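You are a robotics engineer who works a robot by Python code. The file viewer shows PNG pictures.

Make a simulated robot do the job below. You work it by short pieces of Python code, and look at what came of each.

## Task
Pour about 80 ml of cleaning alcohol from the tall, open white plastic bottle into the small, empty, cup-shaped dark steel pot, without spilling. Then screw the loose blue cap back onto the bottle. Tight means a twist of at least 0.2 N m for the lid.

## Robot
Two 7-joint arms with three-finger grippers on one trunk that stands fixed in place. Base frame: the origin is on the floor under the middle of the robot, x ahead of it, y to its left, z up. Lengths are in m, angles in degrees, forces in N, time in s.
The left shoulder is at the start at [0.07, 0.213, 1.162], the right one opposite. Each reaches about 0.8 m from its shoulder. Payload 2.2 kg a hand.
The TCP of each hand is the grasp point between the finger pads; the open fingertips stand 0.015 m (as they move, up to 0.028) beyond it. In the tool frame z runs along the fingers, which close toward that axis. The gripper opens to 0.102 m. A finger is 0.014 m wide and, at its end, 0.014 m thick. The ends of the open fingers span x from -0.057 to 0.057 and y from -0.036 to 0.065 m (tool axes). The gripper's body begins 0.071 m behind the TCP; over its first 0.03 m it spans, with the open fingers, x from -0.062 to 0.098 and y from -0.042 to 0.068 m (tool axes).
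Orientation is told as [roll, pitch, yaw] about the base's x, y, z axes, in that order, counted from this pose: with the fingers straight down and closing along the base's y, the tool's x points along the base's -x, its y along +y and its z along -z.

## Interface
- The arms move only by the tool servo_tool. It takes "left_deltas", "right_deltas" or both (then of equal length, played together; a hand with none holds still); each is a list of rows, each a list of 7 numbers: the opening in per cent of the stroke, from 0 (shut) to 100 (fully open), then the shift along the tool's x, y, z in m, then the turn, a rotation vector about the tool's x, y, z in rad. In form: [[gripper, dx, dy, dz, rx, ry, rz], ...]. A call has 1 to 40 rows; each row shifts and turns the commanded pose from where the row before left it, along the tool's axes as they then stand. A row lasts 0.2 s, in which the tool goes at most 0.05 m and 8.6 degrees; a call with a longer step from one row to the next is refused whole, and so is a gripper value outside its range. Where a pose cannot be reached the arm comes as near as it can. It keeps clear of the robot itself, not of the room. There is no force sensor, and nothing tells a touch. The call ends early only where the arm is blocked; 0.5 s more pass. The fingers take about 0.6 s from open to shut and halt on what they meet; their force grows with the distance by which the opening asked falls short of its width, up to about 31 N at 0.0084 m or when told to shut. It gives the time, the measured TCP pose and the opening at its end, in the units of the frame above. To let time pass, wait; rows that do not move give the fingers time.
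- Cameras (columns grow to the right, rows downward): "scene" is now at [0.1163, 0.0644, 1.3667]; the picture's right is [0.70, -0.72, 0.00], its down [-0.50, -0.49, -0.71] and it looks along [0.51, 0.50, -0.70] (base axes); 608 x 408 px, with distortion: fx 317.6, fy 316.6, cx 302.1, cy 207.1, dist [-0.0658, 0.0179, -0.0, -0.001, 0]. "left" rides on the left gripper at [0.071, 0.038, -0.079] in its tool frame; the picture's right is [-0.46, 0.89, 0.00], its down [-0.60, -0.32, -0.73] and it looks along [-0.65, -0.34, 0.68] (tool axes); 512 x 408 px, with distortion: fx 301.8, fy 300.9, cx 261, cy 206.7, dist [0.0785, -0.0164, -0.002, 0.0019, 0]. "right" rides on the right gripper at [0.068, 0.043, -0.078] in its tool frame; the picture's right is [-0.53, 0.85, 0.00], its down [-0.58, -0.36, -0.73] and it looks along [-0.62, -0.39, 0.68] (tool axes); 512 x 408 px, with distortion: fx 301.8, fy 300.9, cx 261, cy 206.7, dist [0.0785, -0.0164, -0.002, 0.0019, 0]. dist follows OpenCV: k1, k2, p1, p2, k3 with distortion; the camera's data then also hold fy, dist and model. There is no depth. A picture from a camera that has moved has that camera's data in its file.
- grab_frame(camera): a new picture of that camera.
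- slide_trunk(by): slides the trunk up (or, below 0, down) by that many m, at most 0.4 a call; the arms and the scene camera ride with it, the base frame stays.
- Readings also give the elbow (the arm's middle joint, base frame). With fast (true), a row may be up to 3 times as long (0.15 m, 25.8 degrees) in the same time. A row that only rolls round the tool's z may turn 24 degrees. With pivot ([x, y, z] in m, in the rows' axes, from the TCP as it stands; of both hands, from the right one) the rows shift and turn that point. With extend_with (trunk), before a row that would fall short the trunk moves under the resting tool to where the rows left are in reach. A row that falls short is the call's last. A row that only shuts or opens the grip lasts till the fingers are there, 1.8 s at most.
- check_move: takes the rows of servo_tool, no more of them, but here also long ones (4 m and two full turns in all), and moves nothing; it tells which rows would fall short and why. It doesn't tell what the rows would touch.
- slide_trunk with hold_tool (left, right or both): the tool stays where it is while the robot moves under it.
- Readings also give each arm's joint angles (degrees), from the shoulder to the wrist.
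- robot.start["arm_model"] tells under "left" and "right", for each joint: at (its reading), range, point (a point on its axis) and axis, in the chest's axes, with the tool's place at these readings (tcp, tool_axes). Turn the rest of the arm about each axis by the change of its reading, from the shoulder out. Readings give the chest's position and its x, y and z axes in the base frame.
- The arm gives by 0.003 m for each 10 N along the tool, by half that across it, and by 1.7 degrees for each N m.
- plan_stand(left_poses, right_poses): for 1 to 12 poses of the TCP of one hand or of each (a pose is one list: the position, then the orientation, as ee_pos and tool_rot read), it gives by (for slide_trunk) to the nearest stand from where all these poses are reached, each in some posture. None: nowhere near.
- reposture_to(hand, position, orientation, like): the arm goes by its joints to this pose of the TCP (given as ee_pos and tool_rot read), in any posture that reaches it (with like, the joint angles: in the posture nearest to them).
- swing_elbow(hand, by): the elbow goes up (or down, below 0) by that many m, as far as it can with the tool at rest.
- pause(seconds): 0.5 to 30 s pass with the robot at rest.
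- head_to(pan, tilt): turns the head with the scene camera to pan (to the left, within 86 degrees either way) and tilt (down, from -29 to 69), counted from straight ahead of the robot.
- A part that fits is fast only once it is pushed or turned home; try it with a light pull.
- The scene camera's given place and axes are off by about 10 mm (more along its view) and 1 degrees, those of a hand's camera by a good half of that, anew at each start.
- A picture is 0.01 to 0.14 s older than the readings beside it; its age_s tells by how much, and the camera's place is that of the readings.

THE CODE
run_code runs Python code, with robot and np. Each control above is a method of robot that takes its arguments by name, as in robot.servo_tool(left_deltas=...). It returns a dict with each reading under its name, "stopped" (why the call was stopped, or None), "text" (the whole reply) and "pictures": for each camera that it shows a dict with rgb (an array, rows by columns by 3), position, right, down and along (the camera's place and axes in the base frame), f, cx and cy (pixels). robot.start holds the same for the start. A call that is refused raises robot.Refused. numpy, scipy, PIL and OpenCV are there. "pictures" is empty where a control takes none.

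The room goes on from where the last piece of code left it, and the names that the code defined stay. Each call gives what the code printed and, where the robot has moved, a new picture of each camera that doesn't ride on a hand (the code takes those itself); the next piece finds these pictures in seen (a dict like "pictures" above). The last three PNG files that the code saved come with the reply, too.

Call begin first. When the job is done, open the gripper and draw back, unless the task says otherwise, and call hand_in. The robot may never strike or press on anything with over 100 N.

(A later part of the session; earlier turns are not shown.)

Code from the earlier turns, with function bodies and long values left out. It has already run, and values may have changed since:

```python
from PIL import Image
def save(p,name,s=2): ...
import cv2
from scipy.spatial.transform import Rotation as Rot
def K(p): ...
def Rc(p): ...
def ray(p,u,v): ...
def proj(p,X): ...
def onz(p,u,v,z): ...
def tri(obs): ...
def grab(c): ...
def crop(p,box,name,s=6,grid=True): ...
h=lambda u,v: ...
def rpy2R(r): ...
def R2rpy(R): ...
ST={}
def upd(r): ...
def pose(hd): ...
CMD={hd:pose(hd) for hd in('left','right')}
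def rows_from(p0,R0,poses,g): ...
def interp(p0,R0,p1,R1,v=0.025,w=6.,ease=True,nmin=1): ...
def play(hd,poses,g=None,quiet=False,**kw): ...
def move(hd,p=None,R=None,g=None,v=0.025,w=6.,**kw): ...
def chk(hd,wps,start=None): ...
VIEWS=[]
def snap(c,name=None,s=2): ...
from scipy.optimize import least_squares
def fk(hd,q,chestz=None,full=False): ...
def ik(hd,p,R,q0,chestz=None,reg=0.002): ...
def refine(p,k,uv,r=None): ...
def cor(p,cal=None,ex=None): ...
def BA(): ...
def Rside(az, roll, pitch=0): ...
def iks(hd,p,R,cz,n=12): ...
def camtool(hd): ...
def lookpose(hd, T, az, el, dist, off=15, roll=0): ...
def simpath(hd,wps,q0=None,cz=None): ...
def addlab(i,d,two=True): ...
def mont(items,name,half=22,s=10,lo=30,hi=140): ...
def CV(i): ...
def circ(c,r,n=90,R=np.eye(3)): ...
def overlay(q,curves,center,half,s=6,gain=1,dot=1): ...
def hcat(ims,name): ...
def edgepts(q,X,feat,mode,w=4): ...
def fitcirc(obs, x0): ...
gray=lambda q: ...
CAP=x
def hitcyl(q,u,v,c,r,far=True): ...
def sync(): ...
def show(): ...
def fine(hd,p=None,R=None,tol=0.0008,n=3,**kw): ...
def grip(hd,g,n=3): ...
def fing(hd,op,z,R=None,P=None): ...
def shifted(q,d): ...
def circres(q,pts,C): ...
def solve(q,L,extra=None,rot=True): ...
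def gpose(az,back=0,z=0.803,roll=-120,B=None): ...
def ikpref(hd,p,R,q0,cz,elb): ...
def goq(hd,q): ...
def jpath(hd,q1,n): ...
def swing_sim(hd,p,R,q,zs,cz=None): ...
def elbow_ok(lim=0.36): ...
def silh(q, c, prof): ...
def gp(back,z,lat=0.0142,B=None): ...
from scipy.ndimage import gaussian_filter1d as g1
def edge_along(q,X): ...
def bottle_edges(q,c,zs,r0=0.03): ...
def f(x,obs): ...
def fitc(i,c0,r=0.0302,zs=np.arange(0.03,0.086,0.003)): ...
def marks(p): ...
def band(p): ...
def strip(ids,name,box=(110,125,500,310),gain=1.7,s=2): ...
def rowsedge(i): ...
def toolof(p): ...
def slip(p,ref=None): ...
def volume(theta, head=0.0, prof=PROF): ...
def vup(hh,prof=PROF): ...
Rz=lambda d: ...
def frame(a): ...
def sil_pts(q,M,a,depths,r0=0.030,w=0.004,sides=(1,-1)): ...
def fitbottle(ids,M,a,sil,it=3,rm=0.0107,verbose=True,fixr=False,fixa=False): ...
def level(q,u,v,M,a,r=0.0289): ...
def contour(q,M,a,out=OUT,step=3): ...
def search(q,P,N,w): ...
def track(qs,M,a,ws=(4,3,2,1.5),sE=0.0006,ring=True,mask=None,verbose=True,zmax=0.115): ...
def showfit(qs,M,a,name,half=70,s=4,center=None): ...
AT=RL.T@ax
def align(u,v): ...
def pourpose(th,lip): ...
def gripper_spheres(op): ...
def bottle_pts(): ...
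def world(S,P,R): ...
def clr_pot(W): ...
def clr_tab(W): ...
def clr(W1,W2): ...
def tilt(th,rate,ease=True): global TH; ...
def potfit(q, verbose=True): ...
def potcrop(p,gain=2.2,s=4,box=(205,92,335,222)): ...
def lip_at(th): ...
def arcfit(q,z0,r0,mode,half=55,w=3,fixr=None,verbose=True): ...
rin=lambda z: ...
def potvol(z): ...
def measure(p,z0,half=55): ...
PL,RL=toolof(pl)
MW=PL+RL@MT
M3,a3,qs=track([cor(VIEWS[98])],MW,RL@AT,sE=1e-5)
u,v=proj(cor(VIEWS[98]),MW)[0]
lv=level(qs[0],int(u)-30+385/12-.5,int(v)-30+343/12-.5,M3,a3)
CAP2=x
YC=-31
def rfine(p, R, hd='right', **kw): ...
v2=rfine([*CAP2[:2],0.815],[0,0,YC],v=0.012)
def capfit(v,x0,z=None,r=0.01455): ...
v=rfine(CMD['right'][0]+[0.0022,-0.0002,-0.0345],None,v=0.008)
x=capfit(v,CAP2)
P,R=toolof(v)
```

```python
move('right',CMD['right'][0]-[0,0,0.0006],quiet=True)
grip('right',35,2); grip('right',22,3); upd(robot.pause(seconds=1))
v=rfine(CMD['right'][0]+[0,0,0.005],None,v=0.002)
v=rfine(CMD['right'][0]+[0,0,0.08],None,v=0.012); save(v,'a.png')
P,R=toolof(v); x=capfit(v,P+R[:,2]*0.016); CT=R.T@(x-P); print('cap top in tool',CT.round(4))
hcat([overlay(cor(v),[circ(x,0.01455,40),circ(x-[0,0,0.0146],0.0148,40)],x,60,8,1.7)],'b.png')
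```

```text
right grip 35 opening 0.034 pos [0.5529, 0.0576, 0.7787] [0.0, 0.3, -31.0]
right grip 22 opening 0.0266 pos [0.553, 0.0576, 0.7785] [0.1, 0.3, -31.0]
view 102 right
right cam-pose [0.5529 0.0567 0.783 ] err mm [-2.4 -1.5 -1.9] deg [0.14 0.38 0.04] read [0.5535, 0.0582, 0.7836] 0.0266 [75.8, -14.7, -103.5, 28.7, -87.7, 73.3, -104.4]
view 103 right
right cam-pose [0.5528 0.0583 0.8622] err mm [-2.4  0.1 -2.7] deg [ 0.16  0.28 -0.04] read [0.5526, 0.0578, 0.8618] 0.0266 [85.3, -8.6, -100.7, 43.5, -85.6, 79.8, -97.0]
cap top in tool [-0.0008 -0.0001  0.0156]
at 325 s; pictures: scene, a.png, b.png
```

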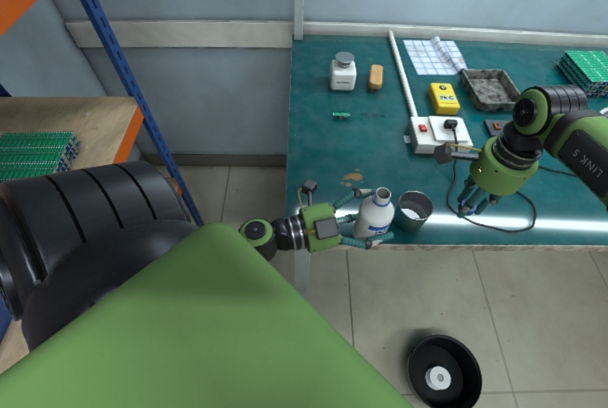

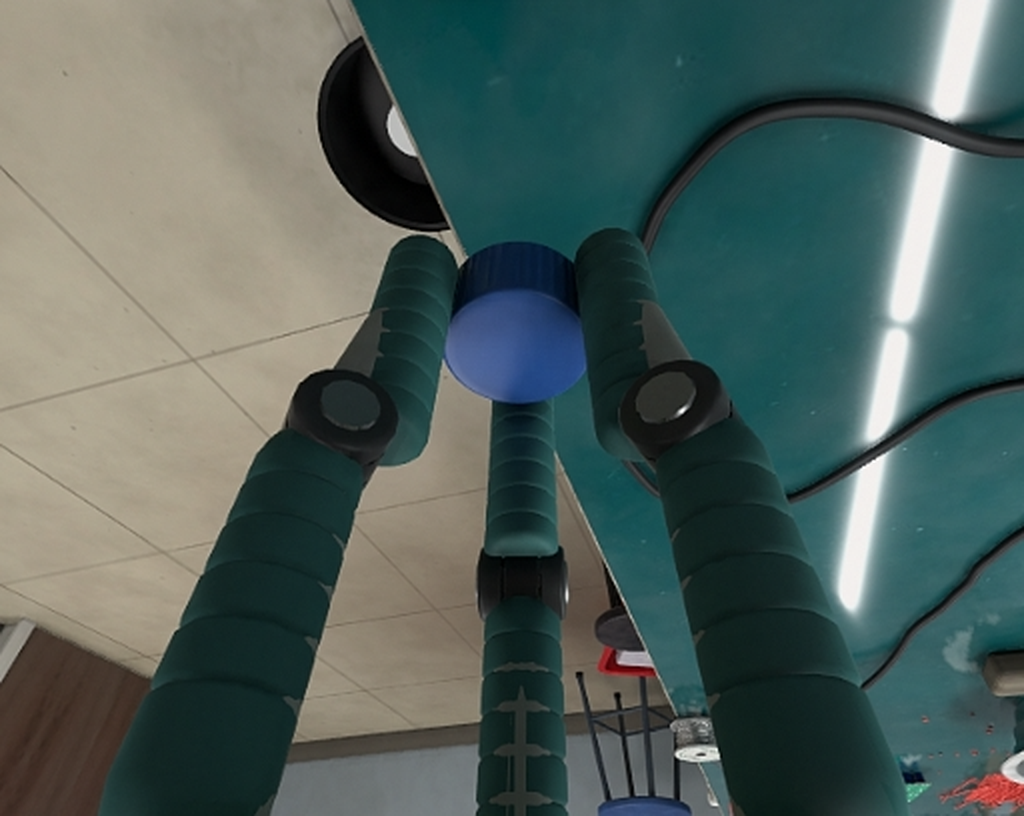

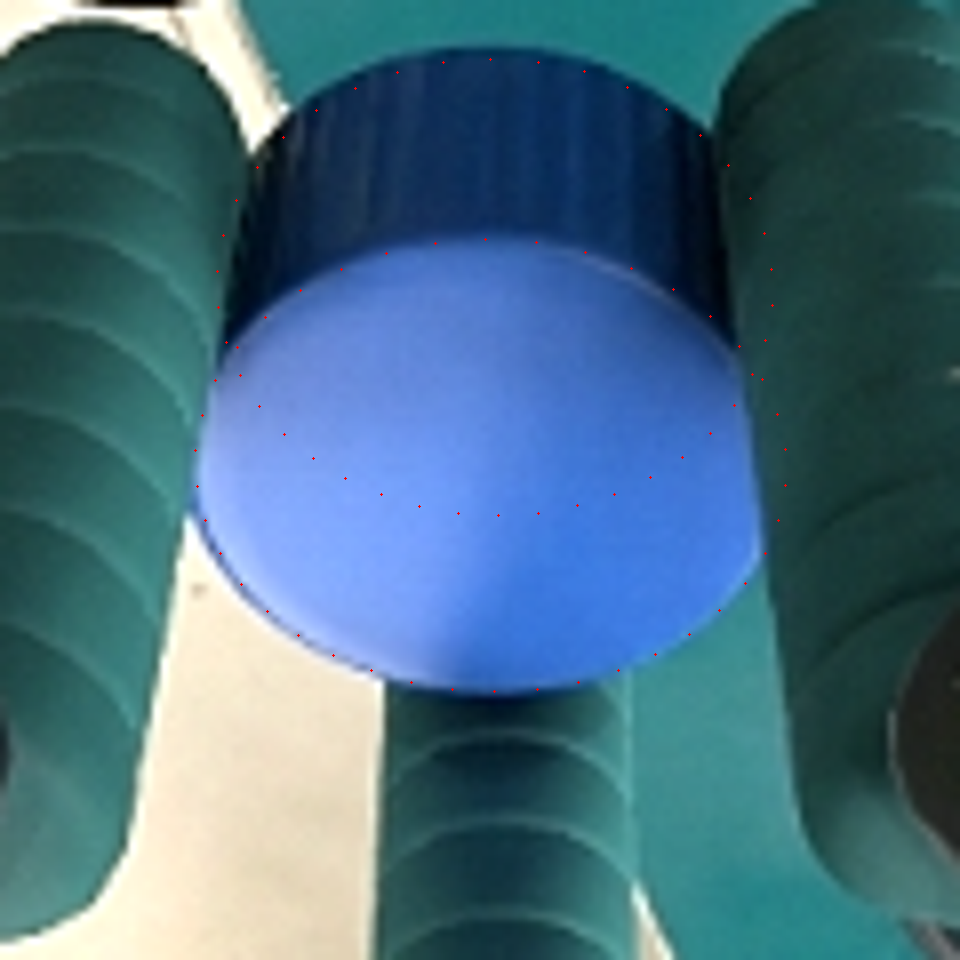

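```python
move('right',[0.53,0.07,1.0],[0,0,YC],v=0.02,quiet=True)
MM=M3.copy()
def mouthfit(v,x0,r=0.0113,z=None):
    q=cor(v); x=np.array(x0[:3],float)
    for it in range(3):
        P,sc=edgepts(q,circ(x,r),gray(q),'ridge',6 if it==0 else 2.5); k=sc>max(np.percentile(sc,30),0.3*np.percentile(sc,80)); D=np.array([ray(q,*p)[1] for p in P[k]]); o=q['position']
        def f(x):
            Y=o+D*((x[2]-o[2])/D[:,2])[:,None]; return np.r_[(np.hypot(Y[:,0]-x[0],Y[:,1]-x[1])-r)/0.0002,0 if z is None else (x[2]-z)/1e-5]
        x=least_squares(f,x,loss='soft_l1',x_scale=.001).x
    return x
HOV=np.array([MM[0]+0.002,MM[1]+0.001,MM[2]+0.031+0.055+0.002])
print(chk('right',[(HOV,[0,0,-130]),(HOV,[0,0,-40]),(HOV,[0,0,50])]))
vs=[]
for yaw in(-130,-40,50):
    v=rfine(HOV,[0,0,yaw],v=0.015,w=8); vs.append(v); P,R=toolof(v)
    m,a_,_=track([cor(v)],MM,a3,sE=1e-5)
    print(yaw,'mouth-tcp',(m-P).round(4),(mouthfit(v,m)-P).round(4))
hcat([Image.fromarray(v['rgb'][0:220,150:370]).resize((550,550),Image.BICUBIC) for v in vs],'a.png')
```

```text
every row is in reach
view 104 right
right cam-pose [0.4011 0.1724 1.0048] err mm [-3.6  0.2 -1.8] deg [-0.09  0.28  0.22] read [0.4023, 0.1725, 1.004] 0.0266 [108.7, -16.9, -98.7, 67.2, -67.7, 84.6, 31.3]
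M [0.4012 0.1702 0.9204] a [-0.0123 -0.005   0.9999] n 94 med px 0.2 [[0.0, 0.0, 0.0]]
-130 mouth-tcp [ 0.0001 -0.0022 -0.0844] [ 0.0004 -0.0021 -0.0837]
view 105 right
right cam-pose [0.402  0.17   1.0055] err mm [-2.7 -2.2 -1.1] deg [-0.3   0.19  0.05] read [0.4029, 0.1722, 1.0045] 0.0266 [103.4, -16.3, -92.1, 67.3, -75.7, 89.9, -56.8]
M [0.4017 0.1684 0.9194] a [ 0.0015 -0.0035  1.    ] n 88 med px 0.2 [[0.0, 0.0, 0.0]]
-40 mouth-tcp [-0.0003 -0.0016 -0.086 ] [-0.0006 -0.0005 -0.0837]
view 106 right
right cam-pose [0.4034 0.1717 1.005 ] err mm [-1.3 -0.5 -1.5] deg [-0.08  0.28  0.16] read [0.4039, 0.1709, 1.005] 0.0266 [99.8, -16.2, -87.7, 67.3, -80.9, 93.3, -146.2]
M [0.4027 0.1706 0.9189] a [0.0115 0.0107 0.9999] n 98 med px 0.21 [[0.0, 0.0, 0.0]]
50 mouth-tcp [-0.0007 -0.0011 -0.0861] [-0.0017 -0.0015 -0.0839]
at 338 s; pictures: scene, a.png
```

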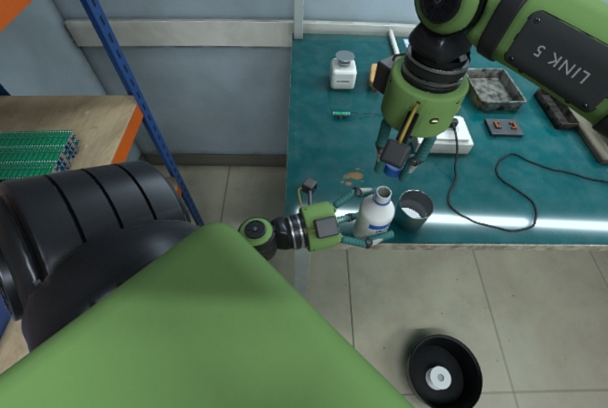

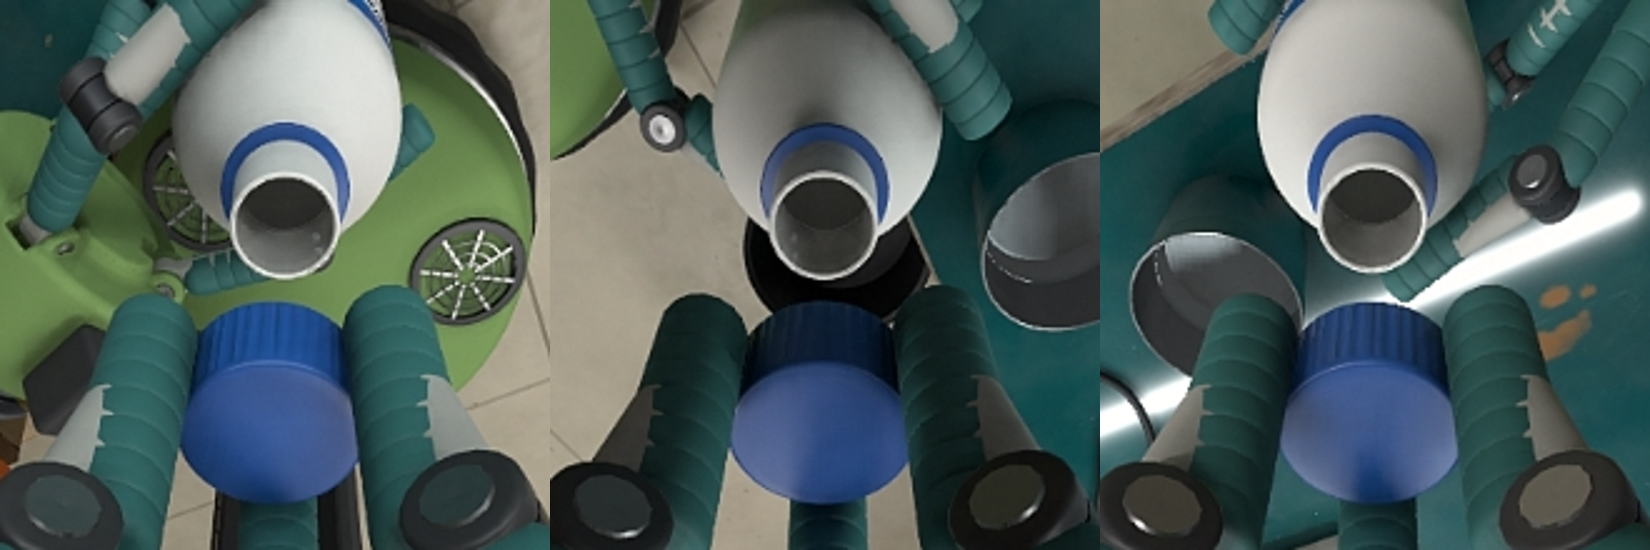

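```python
TILT=Rot.from_rotvec(np.radians([0.15,-0.25,0])).as_matrix()
Ry_=lambda yaw:TILT@rpy2R([0,0,yaw])
YAW=60
C0=HOV+[-0.0004,-0.0014,0]
print(chk('right',[(C0-[0,0,0.06],Ry_(YAW))]))
vs=[]
for dz in(0.02,0.038,0.05):
    v=rfine(C0-[0,0,dz],Ry_(YAW),v=0.006); vs.append(v); P,R=toolof(v)
    m,a_,_=track([cor(v)],np.array([0.4025,0.1703,0.9195]),np.array([0.008,0.008,1.])/1.000064,sE=1e-5,ring=dz<0.03,mask=lambda P:P[:,1]<112)
    print('mouth-cap axis',(m-(P+R@[CT[0],CT[1],0.031])).round(4))
hcat([Image.fromarray(v['rgb'][0:220,150:370]).resize((550,550),Image.BICUBIC) for v in vs],'a.png')
pl=snap('left','b.png')
```

```text
every row is in reach
view 107 right
right cam-pose [0.403  0.1724 0.985 ] err mm [-1.3  1.6 -1.5] deg [0.13 0.24 0.14] read [0.403, 0.1705, 0.9864] 0.0266 [97.7, -15.5, -88.9, 69.3, -82.7, 91.5, -155.2]
M [0.4034 0.1723 0.9174] a [0.0085 0.0103 0.9999] n 106 med px 0.21 [[0.0, 0.0, 0.0]]
mouth-cap axis [-0.0001 -0.0009 -0.0366]
view 108 right
right cam-pose [0.4036 0.1712 0.9669] err mm [-0.7  0.4 -1.6] deg [-0.02  0.34  0.11] read [0.4034, 0.1691, 0.9681] 0.0266 [95.8, -15.3, -90.5, 69.9, -83.9, 89.8, -155.0]
M [0.4038 0.172  0.9177] a [0.0126 0.0203 0.9997] n 69 med px 0.19 [[0.0, 0.0, 0.0]]
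mouth-cap axis [-0.0002  0.0001 -0.0182]
view 109 right
right cam-pose [0.4026 0.1718 0.9548] err mm [-1.7  1.  -1.7] deg [0.   0.3  0.17] read [0.4024, 0.1711, 0.9543] 0.0266 [94.6, -15.4, -91.5, 70.0, -84.8, 88.8, -154.9]
M [0.4023 0.1717 0.9179] a [0.0018 0.0106 0.9999] n 68 med px 0.19 [[0.0, 0.0, 0.0]]
mouth-cap axis [-0.0008 -0.0008 -0.0059]
view 110 left
at 342 s; pictures: scene, a.png, b.png
```

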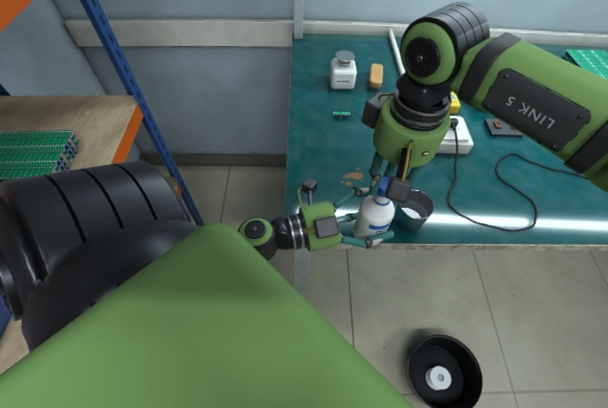

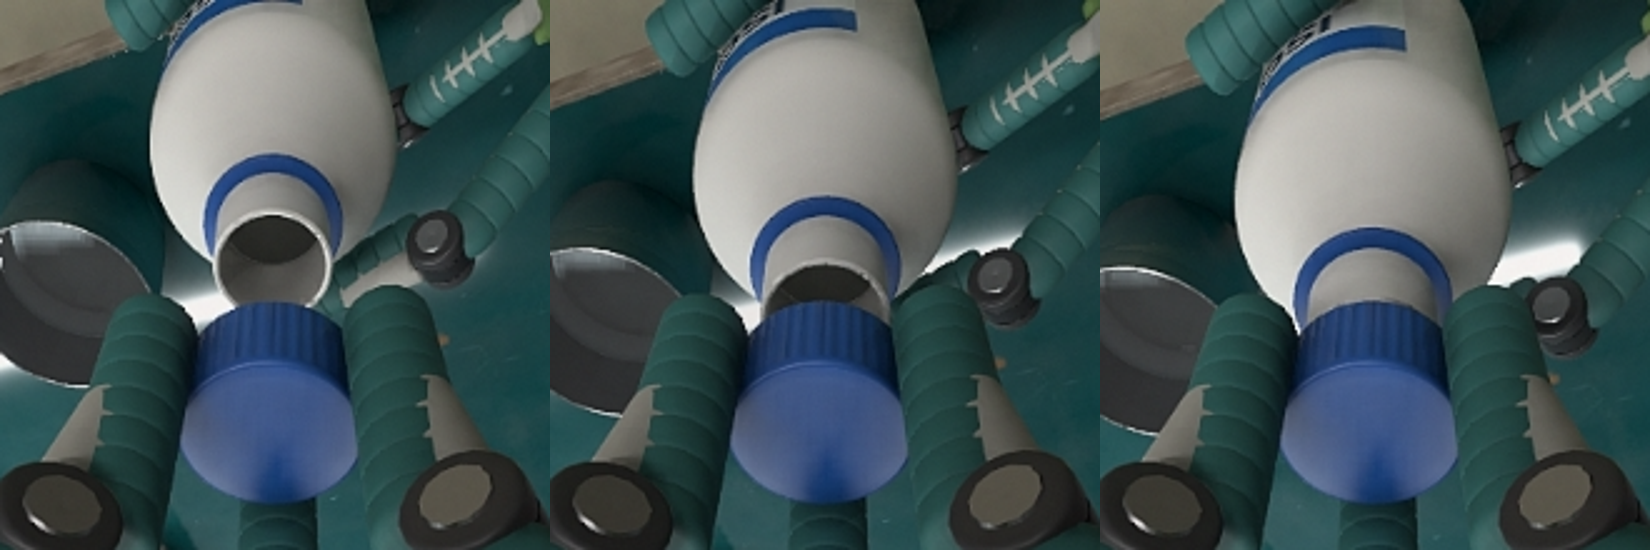

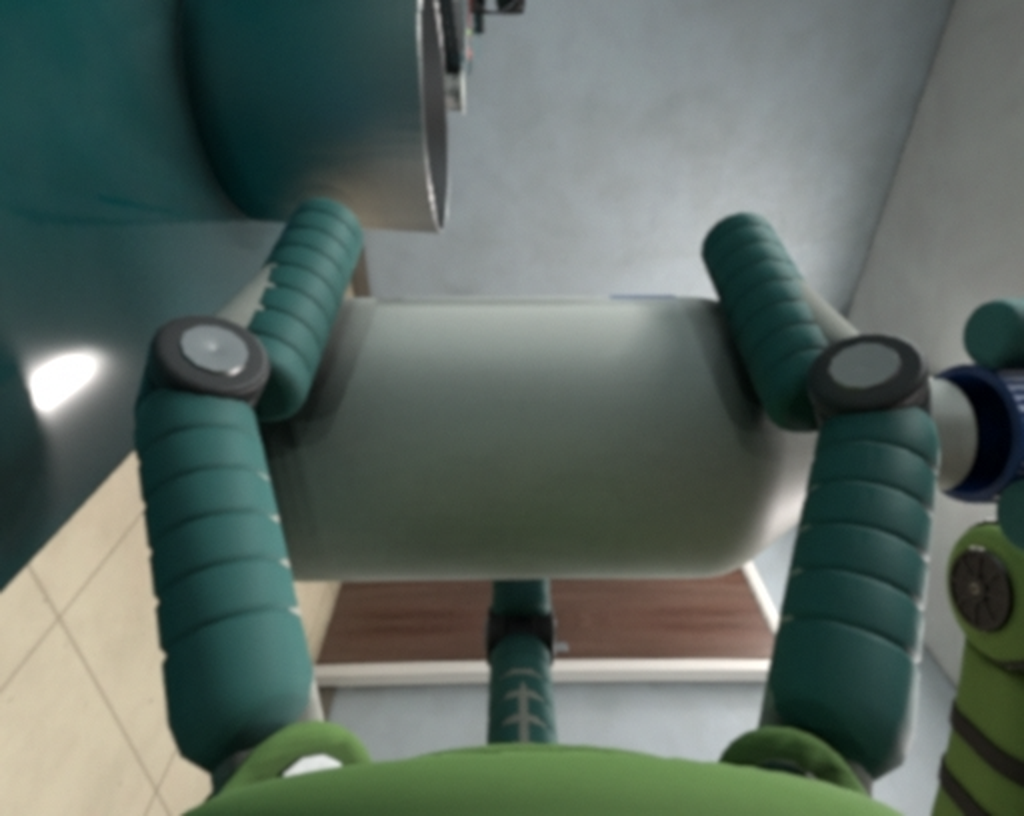

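```python
def patchshift(a,b,box):
    A=gray(a)[box[1]:box[3],box[0]:box[2]].astype(np.float32); B=gray(b).astype(np.float32)
    m=14; x0,y0=max(box[0]-m,0),max(box[1]-m,0); Bs=B[y0:box[3]+m,x0:box[2]+m]
    r=cv2.matchTemplate(Bs,A,cv2.TM_CCOEFF_NORMED); _,mx,_,(x,y)=cv2.minMaxLoc(r)
    def sub(v,k): return k if k<=0 or k>=len(v)-1 else k+0.5*(v[k-1]-v[k+1])/(v[k-1]-2*v[k]+v[k+1])
    return round(float(sub(r[y],x)+x0-box[0]),2),round(float(sub(r[:,x],y)+y0-box[1]),2),round(mx,2)
def ringrow(v):
    a=v['rgb'].astype(float)[80:125,254:264].mean(1); g=g1(a[:,0],0.8,order=1); k=np.argmin(g[2:-2])+2; y=g[k-1:k+2]
    return round(float(80+k+0.5*(y[0]-y[2])/(y[0]-2*y[1]+y[2])),2)
L0_=VIEWS[110]; Rv0=VIEWS[109]
def status(tag):
    v=snap('right'); l=snap('left'); P,R=toolof(v); Pl,Rl=toolof(l)
    print(tag,'ring',ringrow(v),'capshift',patchshift(Rv0,v,(225,135,290,205))[:2],'| L pot',patchshift(L0_,l,(195,20,240,125))[:2],'L far',patchshift(L0_,l,(330,280,395,350))[:2],'| Rz',round(P[2],4),'Lz',round(Pl[2],4),'op',ST['left_opening'],ST['right_opening'])
    return v,l
import io,contextlib
_snap=snap
def snap(c,name=None,s=2):
    with contextlib.redirect_stdout(io.StringIO()): return _snap(c,name,s)
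print(ringrow(VIEWS[108]),ringrow(VIEWS[109]))
DZ=0.05
for k in range(5):
    DZ+=0.002; move('right',C0-[0,0,DZ],Ry_(YAW),quiet=True); v,l=status(round(DZ,4))
hcat([Image.fromarray(v['rgb'][0:220,150:370]).resize((660,660),Image.BICUBIC),Image.fromarray(l['rgb'][130:300,400:512]).resize((448,680),Image.BICUBIC)],'a.png')
```

```text
105.53 90.55
0.052 ring 92.81 capshift (-0.01, 0.01) | L pot (0.02, -0.03) L far (-0.0, 0.01) | Rz 0.9546 Lz 0.8357 op 0.0782 0.0266
0.054 ring 95.61 capshift (-0.01, -0.0) | L pot (0.02, -0.05) L far (-0.01, 0.01) | Rz 0.9514 Lz 0.8357 op 0.0782 0.0266
0.056 ring 96.68 capshift (-0.01, -0.01) | L pot (0.67, 0.02) L far (0.05, 0.08) | Rz 0.9491 Lz 0.8353 op 0.0782 0.0266
0.058 ring 96.65 capshift (-0.01, -0.01) | L pot (1.88, 0.22) L far (0.16, 0.17) | Rz 0.9484 Lz 0.8338 op 0.0782 0.0266
0.06 ring 96.66 capshift (-0.0, -0.01) | L pot (3.22, -0.99) L far (0.36, -0.07) | Rz 0.9479 Lz 0.8333 op 0.0782 0.0266
at 344 s; pictures: scene, a.png
```

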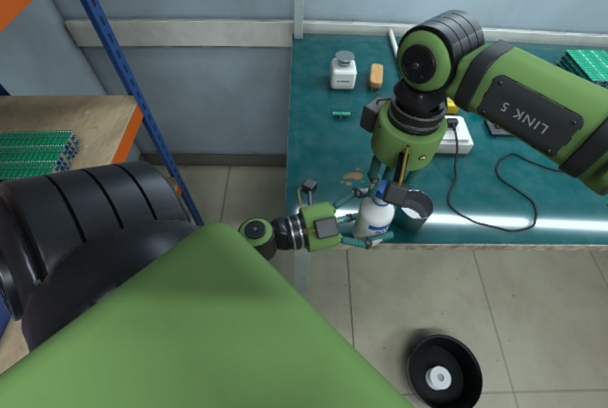

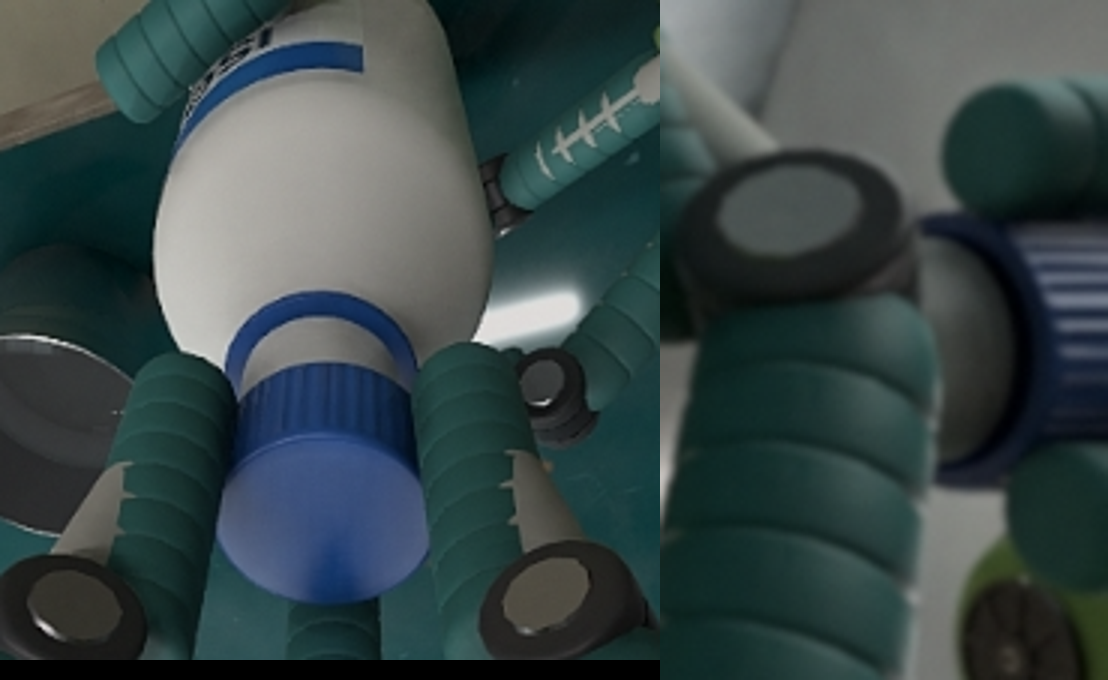

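```python
vC,lC=v,l
DZ=0.0535; move('right',C0-[0,0,DZ],Ry_(YAW),quiet=True); v,l=status(round(DZ,4))
def zoom(p,box,s,gain):
    a=np.clip(255*(p['rgb'][box[1]:box[3],box[0]:box[2]].astype(float)/255*gain)**0.8,0,255).astype(np.uint8)
    return Image.fromarray(a).resize(((box[2]-box[0])*s,(box[3]-box[1])*s),Image.BICUBIC)
hcat([zoom(x,(450,170,512,265),9,1.8) for x in(VIEWS[110],lC,l)],'a.png')
hcat([zoom(x,(215,85,300,160),9,1.4) for x in(vC,v)],'b.png')
```

```text
0.0535 ring 97.87 capshift (-0.0, -0.0) | L pot (-1.96, -0.21) L far (0.18, -0.67) | Rz 0.9516 Lz 0.836 op 0.0782 0.0266
at 345 s; pictures: scene, a.png, b.png
```

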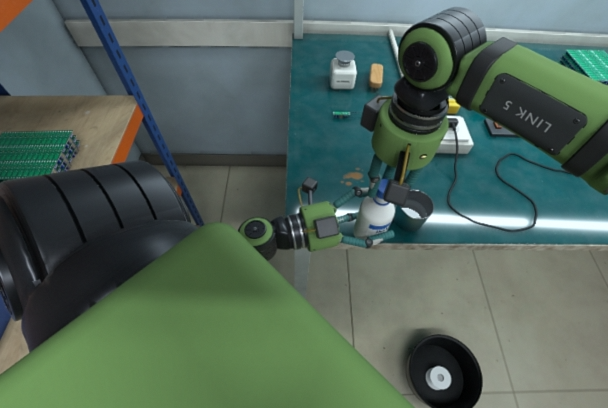

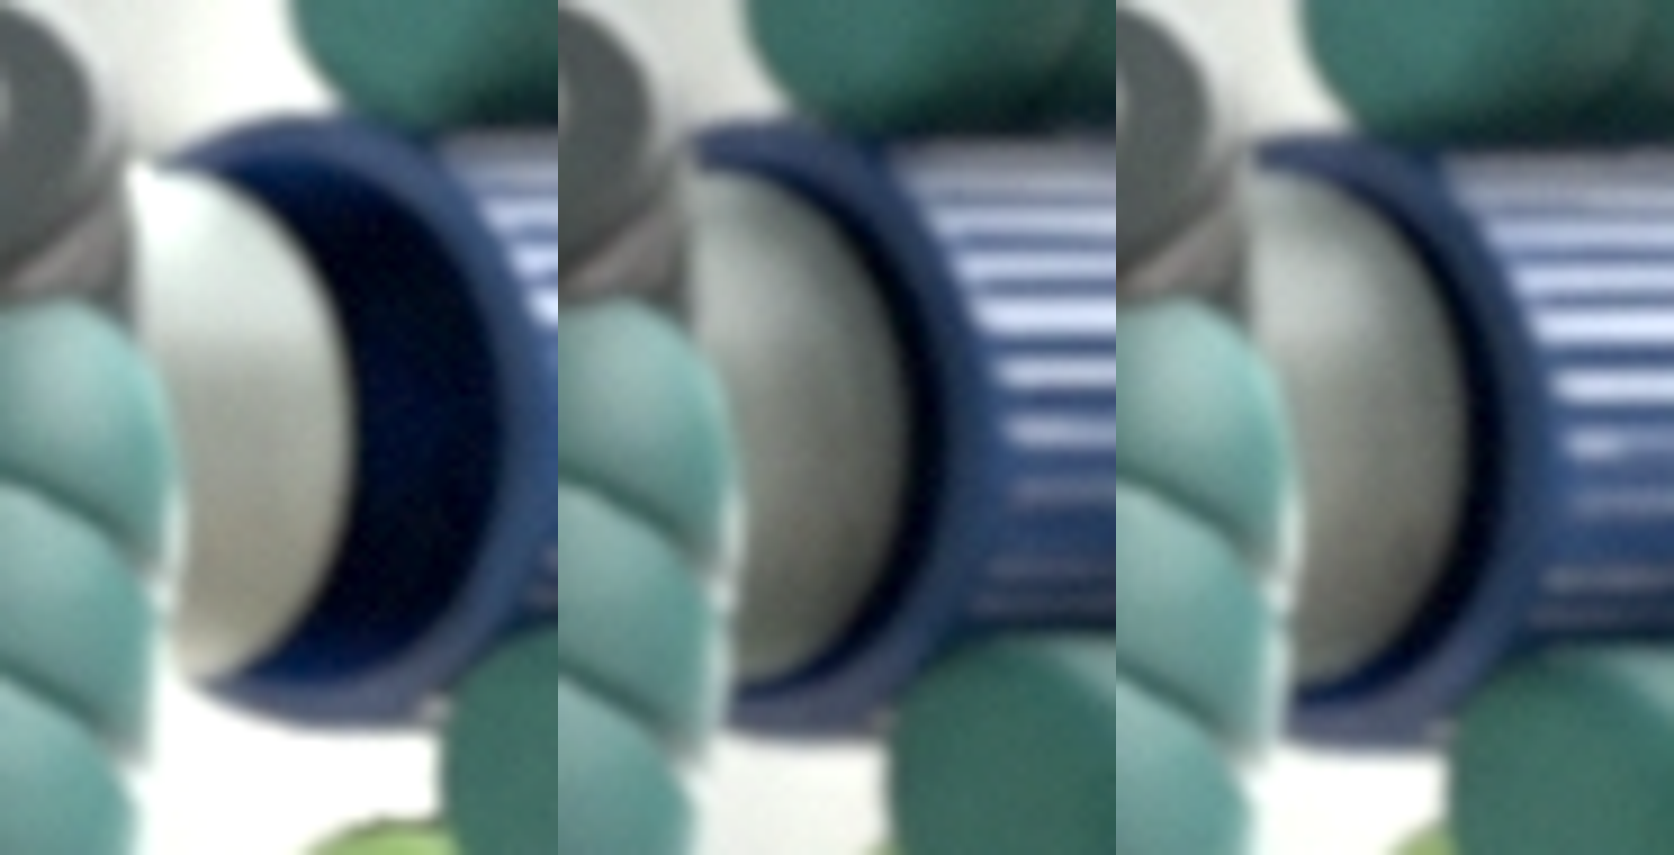

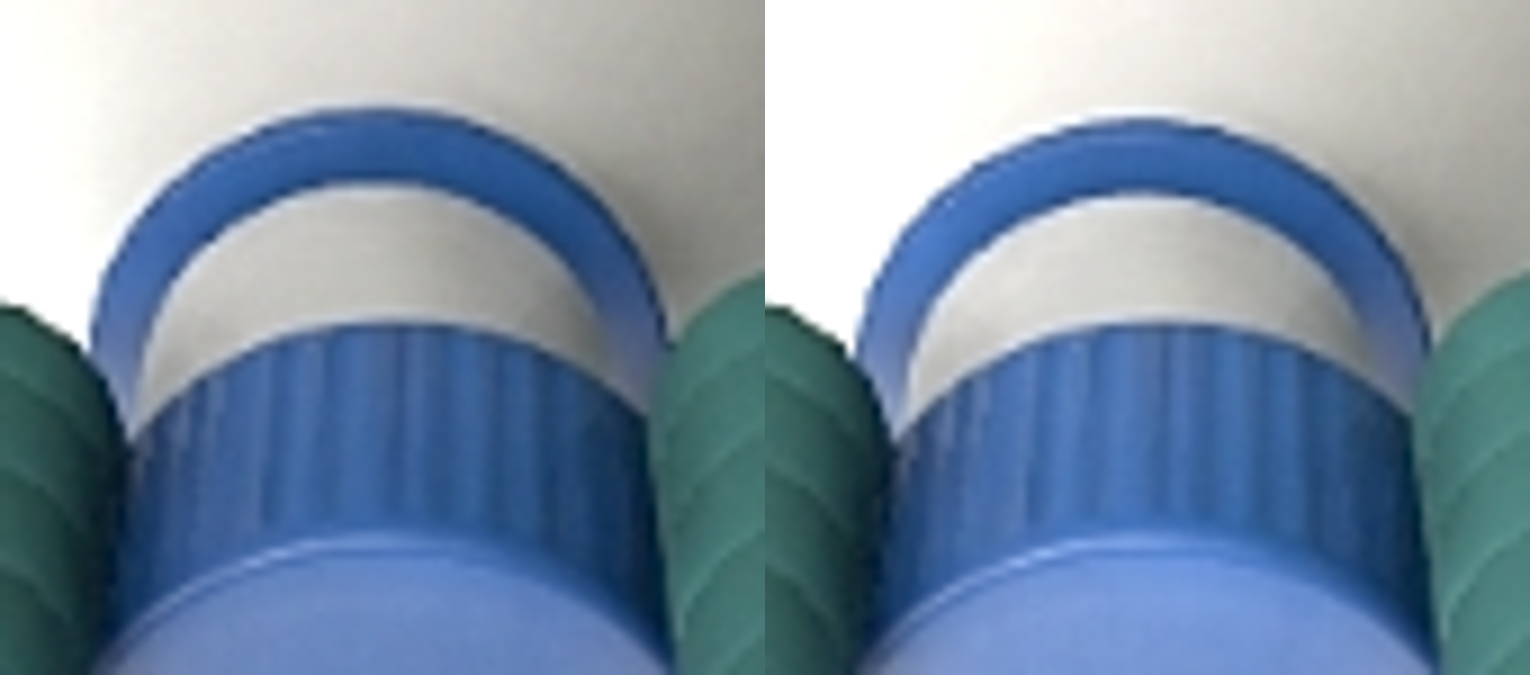

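```python
def arc_lateral(v,z0,r,mode,ch,half,w=4):
    # near-side arc of a circle about the right tool's axis; returns centre in the tool frame (depth free, radial held)
    q=cor(v); P,R=toolof(v); c=R.T@(q['position']-P); e1=np.array([c[0],c[1],0])/np.hypot(c[0],c[1]); e2=np.cross([0,0,1],e1)
    x=np.array([0.,z0]); ang=np.linspace(-np.pi,np.pi,120,endpoint=False); k=np.abs(ang)<np.radians(half); img=q['rgb'][...,ch].astype(float)
    for it in range(3):
        X=P+(e2*x[0]+[0,0,x[1]]+r*(np.outer(np.cos(ang),e1)+np.outer(np.sin(ang),e2)))@R.T
        pts,sc=edgepts(q,X,img,mode,w if it==0 else 2); D=np.array([ray(q,*p)[1] for p in pts[k]])@R
        def f(x):
            Y=c+D*((x[1]-c[2])/D[:,2])[:,None]; return (np.linalg.norm((Y-e2*x[0])[:,:2],axis=1)-r)/0.0001
        s=least_squares(f,x,loss='soft_l1',x_scale=.001); x=s.x
    return x,R@e2
def offs(v,l,verbose=True):
    xc,e2=arc_lateral(v,0.031,0.0148,'rise',0,42)
    z0=0.031+0.0150+(96.7-ringrow(v))/1250
    xr,_=arc_lateral(v,z0+0.0005,0.0148,'rise',0,70); xn,_=arc_lateral(v,z0,0.012,'fall',0,70)
    lat=(xr[0]+xn[0])/2-xc[0]
    g=l['rgb'].astype(float)
    if verbose: print('cap',(xc*1000).round(2),'ring',(xr*1000).round(2),'neck',(xn*1000).round(2),'neck-cap along',e2.round(2),round(lat*1000,2))
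    return lat,e2
for a_,b_ in[(VIEWS[109],VIEWS[110]),(vC,lC),(v,l)]: offs(a_,b_)
```

```text
cap [ 0.23 30.46] ring [-0.14 54.45] neck [-0.19 52.41] neck-cap along [-0.44  0.9   0.  ] -0.4
cap [ 0.17 30.33] ring [-1.1  49.06] neck [-1.1  47.03] neck-cap along [-0.44  0.9  -0.  ] -1.26
cap [ 0.17 30.34] ring [-1.03 47.88] neck [-1.05 45.89] neck-cap along [-0.45  0.9   0.  ] -1.21
at 345 s; pictures: none, as the robot has not moved
```

```python
def left_lat(l):
    g=l['rgb'].astype(float)[...,0]; tops=[];bots=[]
    for u in range(466,492):
        pr=g1(g[:,u],0.8,order=1)
        k=176+np.argmin(pr[176:190]); y=pr[k-1:k+2]
        if y[1]<-14: tops.append(k+0.5*(y[0]-y[2])/(y[0]-2*y[1]+y[2]))
        k=245+np.argmax(pr[245:260]); y=pr[k-1:k+2]
        if y[1]>14 and u<487: bots.append(k+0.5*(y[0]-y[2])/(y[0]-2*y[1]+y[2]))
    return round(max(bots),2), (round(min(tops[:6]),2) if tops else None)
for x in(VIEWS[110],lC,l): print(left_lat(x))
COR=np.array([0.0010,-0.00086,0]); DZ=0.052
move('right',C0+COR-[0,0,DZ],Ry_(YAW),quiet=True); v,l=status(DZ); offs(v,l); print(left_lat(l))
hcat([zoom(l,(450,170,512,265),9,1.8),zoom(v,(215,85,300,160),9,1.4)],'a.png')
```

```text
(np.float64(250.96), np.float64(184.34))
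(np.float64(252.48), np.float64(182.67))
(np.float64(253.89), np.float64(184.04))
0.052 ring 96.04 capshift (-0.0, -0.0) | L pot (-0.88, 0.27) L far (-0.03, -0.01) | Rz 0.9515 Lz 0.8355 op 0.0782 0.0266
cap [ 0.18 30.33] ring [ 1.06 49.68] neck [ 1.02 47.71] neck-cap along [-0.44  0.9   0.  ] 0.87
(np.float64(252.09), np.float64(183.56))
at 345 s; pictures: scene, a.png
```

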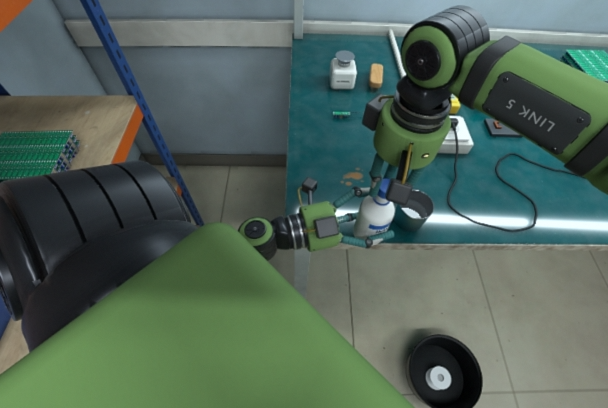

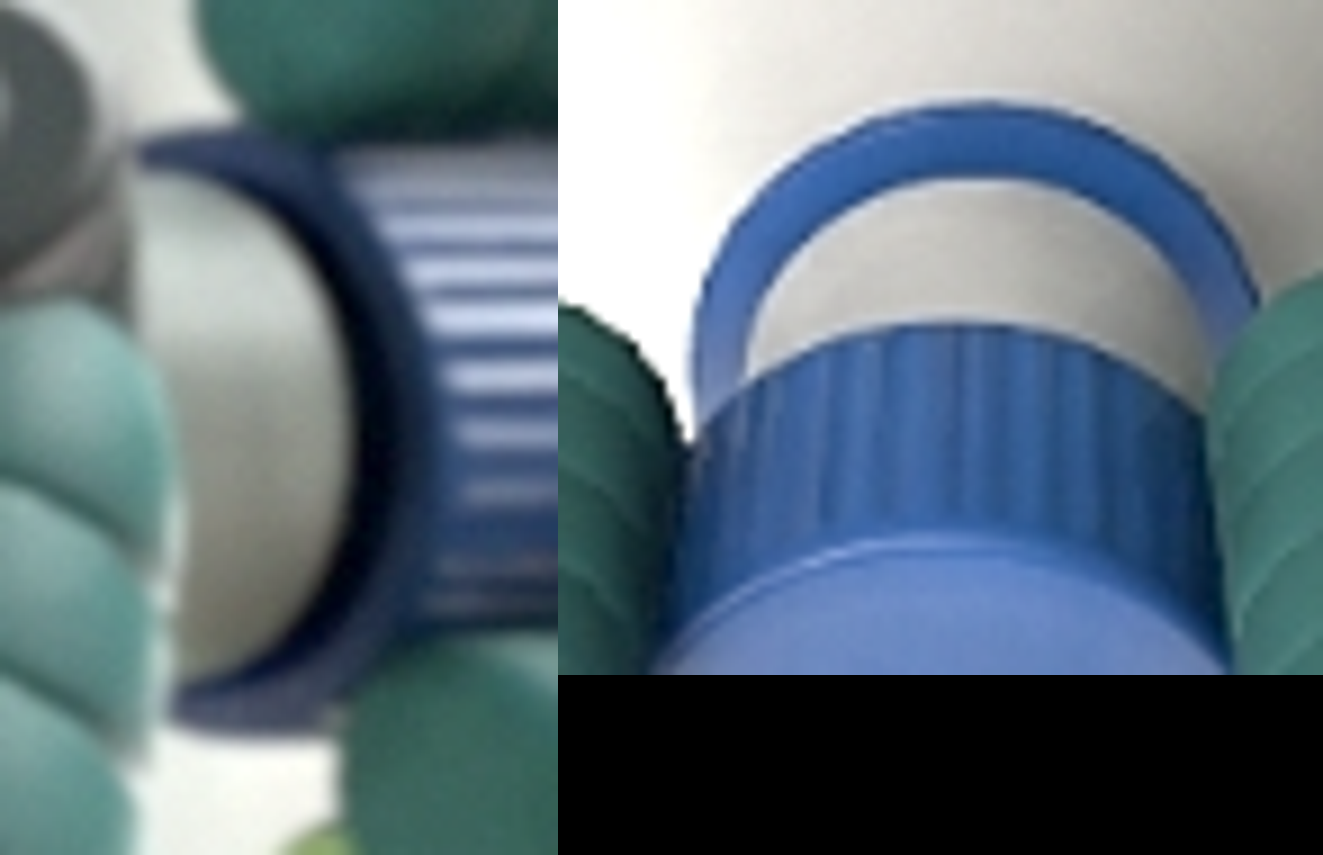

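```python
def err(v,l):
    lat,e2=offs(v,l,False); b,t=left_lat(l); c=(b-34.25) if t is None or abs(b-t-68.5)>2.5 else (b+t)/2
    l2=(c-216.7)*0.0004
    d=np.linalg.solve(np.array([e2[:2],[0.974,0.225]]),[lat,l2]); return np.r_[d,0]
def goto(): move('right',C0+COR-[0,0,DZ],Ry_(YAW),quiet=True); v,l=status(round(DZ,4)); return v,l
for k in range(6):
    e=err(v,l); print('err mm',(e*1000).round(2))
    if np.linalg.norm(e)<0.00025: break
    COR=COR+e*0.6; v,l=goto()
for k in range(4):
    DZ+=0.001; v,l=goto(); e=err(v,l); print('err mm',(e*1000).round(2))
    COR=COR+e*0.4
hcat([zoom(l,(450,170,512,265),9,1.8),zoom(v,(215,85,300,160),9,1.4)],'a.png')
```

```text
err mm [0.21 1.08 0.  ]
0.052 ring 92.65 capshift (-0.0, 0.0) | L pot (0.04, -0.17) L far (0.02, -0.01) | Rz 0.9538 Lz 0.835 op 0.0782 0.0266
err mm [-0.65  0.72  0.  ]
0.052 ring 92.79 capshift (0.0, -0.0) | L pot (0.08, -0.21) L far (0.01, -0.01) | Rz 0.9529 Lz 0.835 op 0.0782 0.0266
err mm [-0.22 -0.11  0.  ]
0.053 ring 93.48 capshift (0.0, -0.01) | L pot (-0.02, 0.03) L far (0.0, -0.01) | Rz 0.9526 Lz 0.8352 op 0.0782 0.0266
err mm [-0.04 -0.37  0.  ]
0.054 ring 94.58 capshift (0.01, -0.01) | L pot (-0.04, 0.04) L far (-0.01, -0.01) | Rz 0.9504 Lz 0.8352 op 0.0782 0.0266
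err mm [-0.1  -0.51  0.  ]
0.055 ring 96.88 capshift (0.01, -0.02) | L pot (-0.0, -0.04) L far (-0.01, -0.0) | Rz 0.9494 Lz 0.8351 op 0.0782 0.0266
err mm [ 0.33 -0.2   0.  ]
0.056 ring 98.4 capshift (0.01, -0.02) | L pot (-0.01, -0.01) L far (-0.01, -0.0) | Rz 0.9491 Lz 0.8352 op 0.0782 0.0266
err mm [0.33 0.16 0.  ]
at 348 s; pictures: scene, a.png
```

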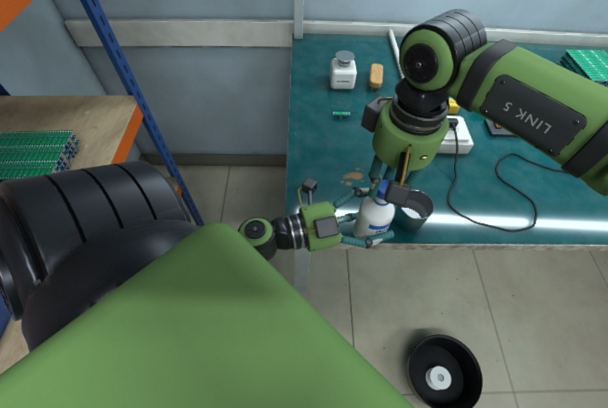

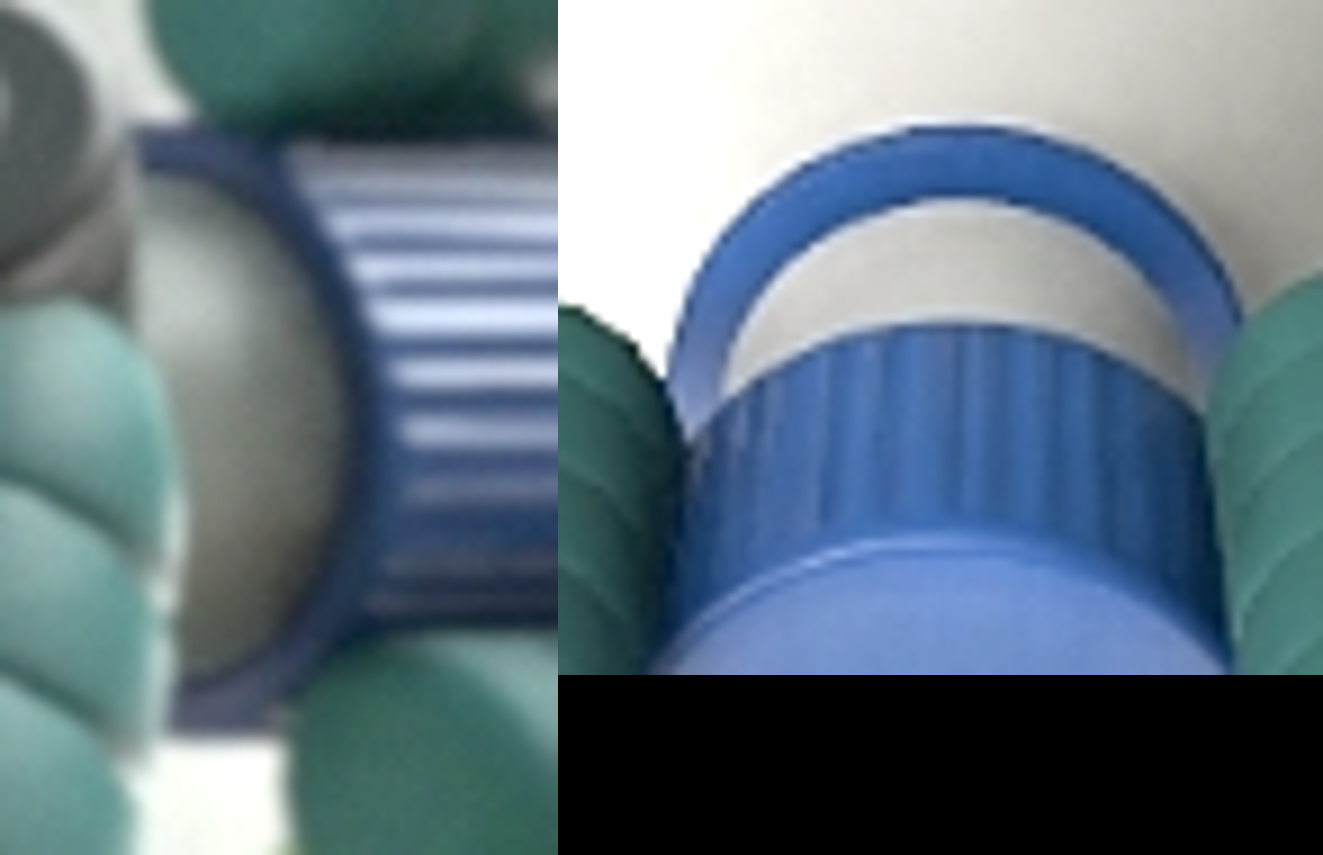

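```python
for k in range(10):
    DZ+=0.0013; v,l=goto()
    if patchshift(L0_,l,(195,20,240,125))[0]>0.45: break
hcat([zoom(l,(450,170,512,265),9,1.8),zoom(v,(215,85,300,160),9,1.4)],'a.png')
```

```text
0.0573 ring 97.58 capshift (0.01, -0.03) | L pot (-0.0, -0.02) L far (-0.01, 0.0) | Rz 0.947 Lz 0.8351 op 0.0782 0.0266
0.0586 ring 98.45 capshift (0.01, -0.03) | L pot (0.07, -0.06) L far (-0.04, 0.1) | Rz 0.9475 Lz 0.8351 op 0.0782 0.0266
0.0599 ring 102.59 capshift (0.01, -0.03) | L pot (-0.03, -0.05) L far (0.03, -0.1) | Rz 0.9453 Lz 0.8351 op 0.0782 0.0266
0.0612 ring 104.15 capshift (0.01, -0.03) | L pot (-0.0, -0.06) L far (0.01, -0.04) | Rz 0.9445 Lz 0.8351 op 0.0782 0.0266
0.0625 ring 104.06 capshift (0.01, -0.04) | L pot (0.09, -0.08) L far (-0.08, 0.17) | Rz 0.9425 Lz 0.835 op 0.0782 0.0266
0.0638 ring 106.51 capshift (0.02, -0.07) | L pot (0.34, 0.59) L far (-0.39, 1.31) | Rz 0.9416 Lz 0.8349 op 0.0782 0.0266
0.0651 ring 108.83 capshift (0.13, -0.13) | L pot (0.14, -0.07) L far (-0.09, 0.24) | Rz 0.9401 Lz 0.8354 op 0.0782 0.0266
0.0664 ring 108.92 capshift (0.09, -0.12) | L pot (1.2, 0.23) L far (0.25, 0.15) | Rz 0.9399 Lz 0.8352 op 0.0782 0.0266
at 352 s; pictures: scene, a.png
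```

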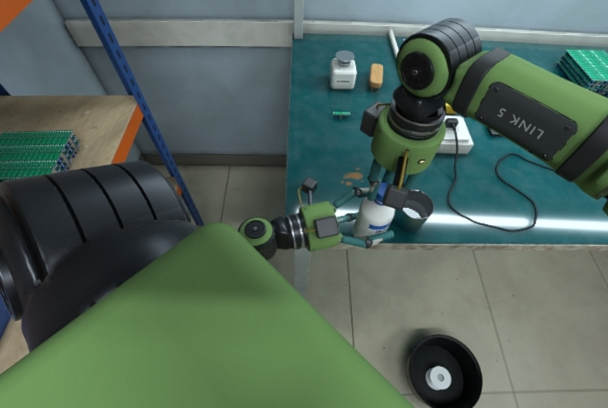

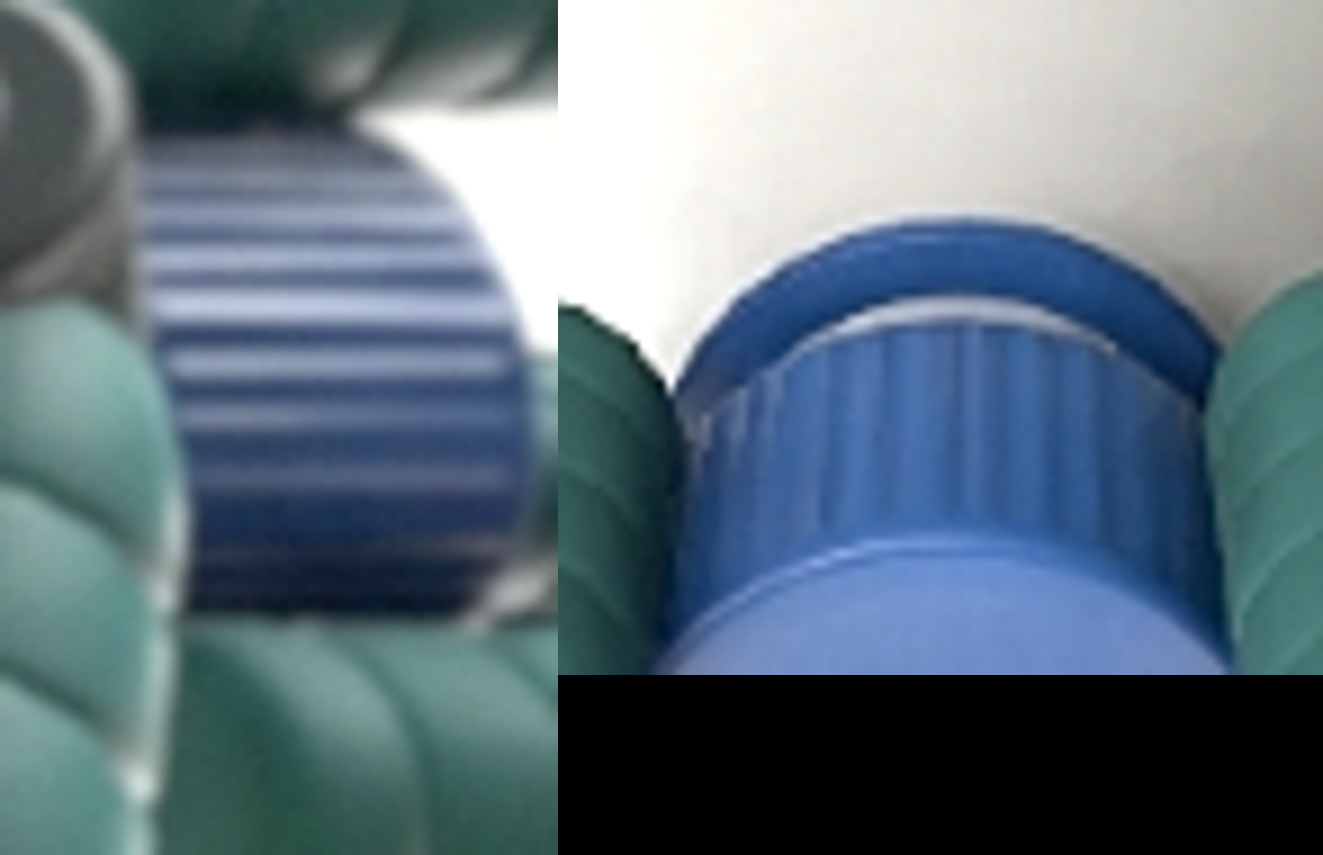

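```python
RvS=v; LS=l
def captop(l):
    g=l['rgb'].astype(float)[212:222,:,0].mean(0); pr=g1(g,0.8,order=1); k=490+np.argmax(pr[490:511]); y=pr[k-1:k+2]
    return round(float(k+0.5*(y[0]-y[2])/(y[0]-2*y[1]+y[2])),1),int(y[1])
def ribs(v):
    return patchshift(RvS,v,(240,125,278,141))
LOG=[]
def turn(d,dz,w=7.5):
    global YAW,DZ
    YAW-=d; DZ+=dz
    move('right',C0+COR-[0,0,DZ],Ry_(YAW),quiet=True,w=w)
    v=snap('right'); l=snap('left'); P,R=toolof(v); Pl,Rl=toolof(l)
    lag=np.degrees(Rot.from_matrix(R@Ry_(YAW).T).as_rotvec()); 
    print('yaw',YAW,'DZ',round(DZ*1000,1),'ring',ringrow(v),'top',captop(l),'ribs',ribs(v),'Lpot',patchshift(L0_,l,(195,20,240,125))[:2],'Lfar',patchshift(L0_,l,(175,318,235,345))[:2],'Rlag',lag.round(2),'op',ST['left_opening'],ST['right_opening'],'q7',ST['right_joint angles'][6])
    LOG.append((v,l)); return v,l
print(captop(l))
for k in range(4): v,l=turn(30,0.00025)
hcat([Image.fromarray(x['rgb'][0:220,150:370]).resize((440,440),Image.BICUBIC) for x,_ in LOG[-4:]],'a.png'); save(l,'b.png')
```

```text
(508.8, 9)
yaw 30 DZ 66.7 ring 109.2 top (507.8, 16) ribs (0.03, 0.15, 0.97) Lpot (0.91, 0.21) Lfar (-5.17, -0.06) Rlag [-0.58  0.25  0.26] op 0.0782 0.0266 q7 -125.2
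yaw 0 DZ 66.9 ring 110.08 top (496.9, 2) ribs (0.32, 0.29, 0.83) Lpot (1.09, 0.24) Lfar (-2.72, -0.03) Rlag [-0.37  0.32  0.33] op 0.0781 0.0266 q7 -95.0
yaw -30 DZ 67.2 ring 110.4 top (505.8, 21) ribs (7.75, 3.87, 0.72) Lpot (0.91, -0.23) Lfar (-6.28, -0.18) Rlag [-0.51  0.38  0.39] op 0.0781 0.0266 q7 -65.2
yaw -60 DZ 67.4 ring 110.49 top (505.1, 10) ribs (14.0, 3.09, 0.73) Lpot (0.9, 0.27) Lfar (-0.3, -0.03) Rlag [-0.26  0.33  0.4 ] op 0.0781 0.0266 q7 -35.2
at 359 s; pictures: scene, a.png, b.png
```

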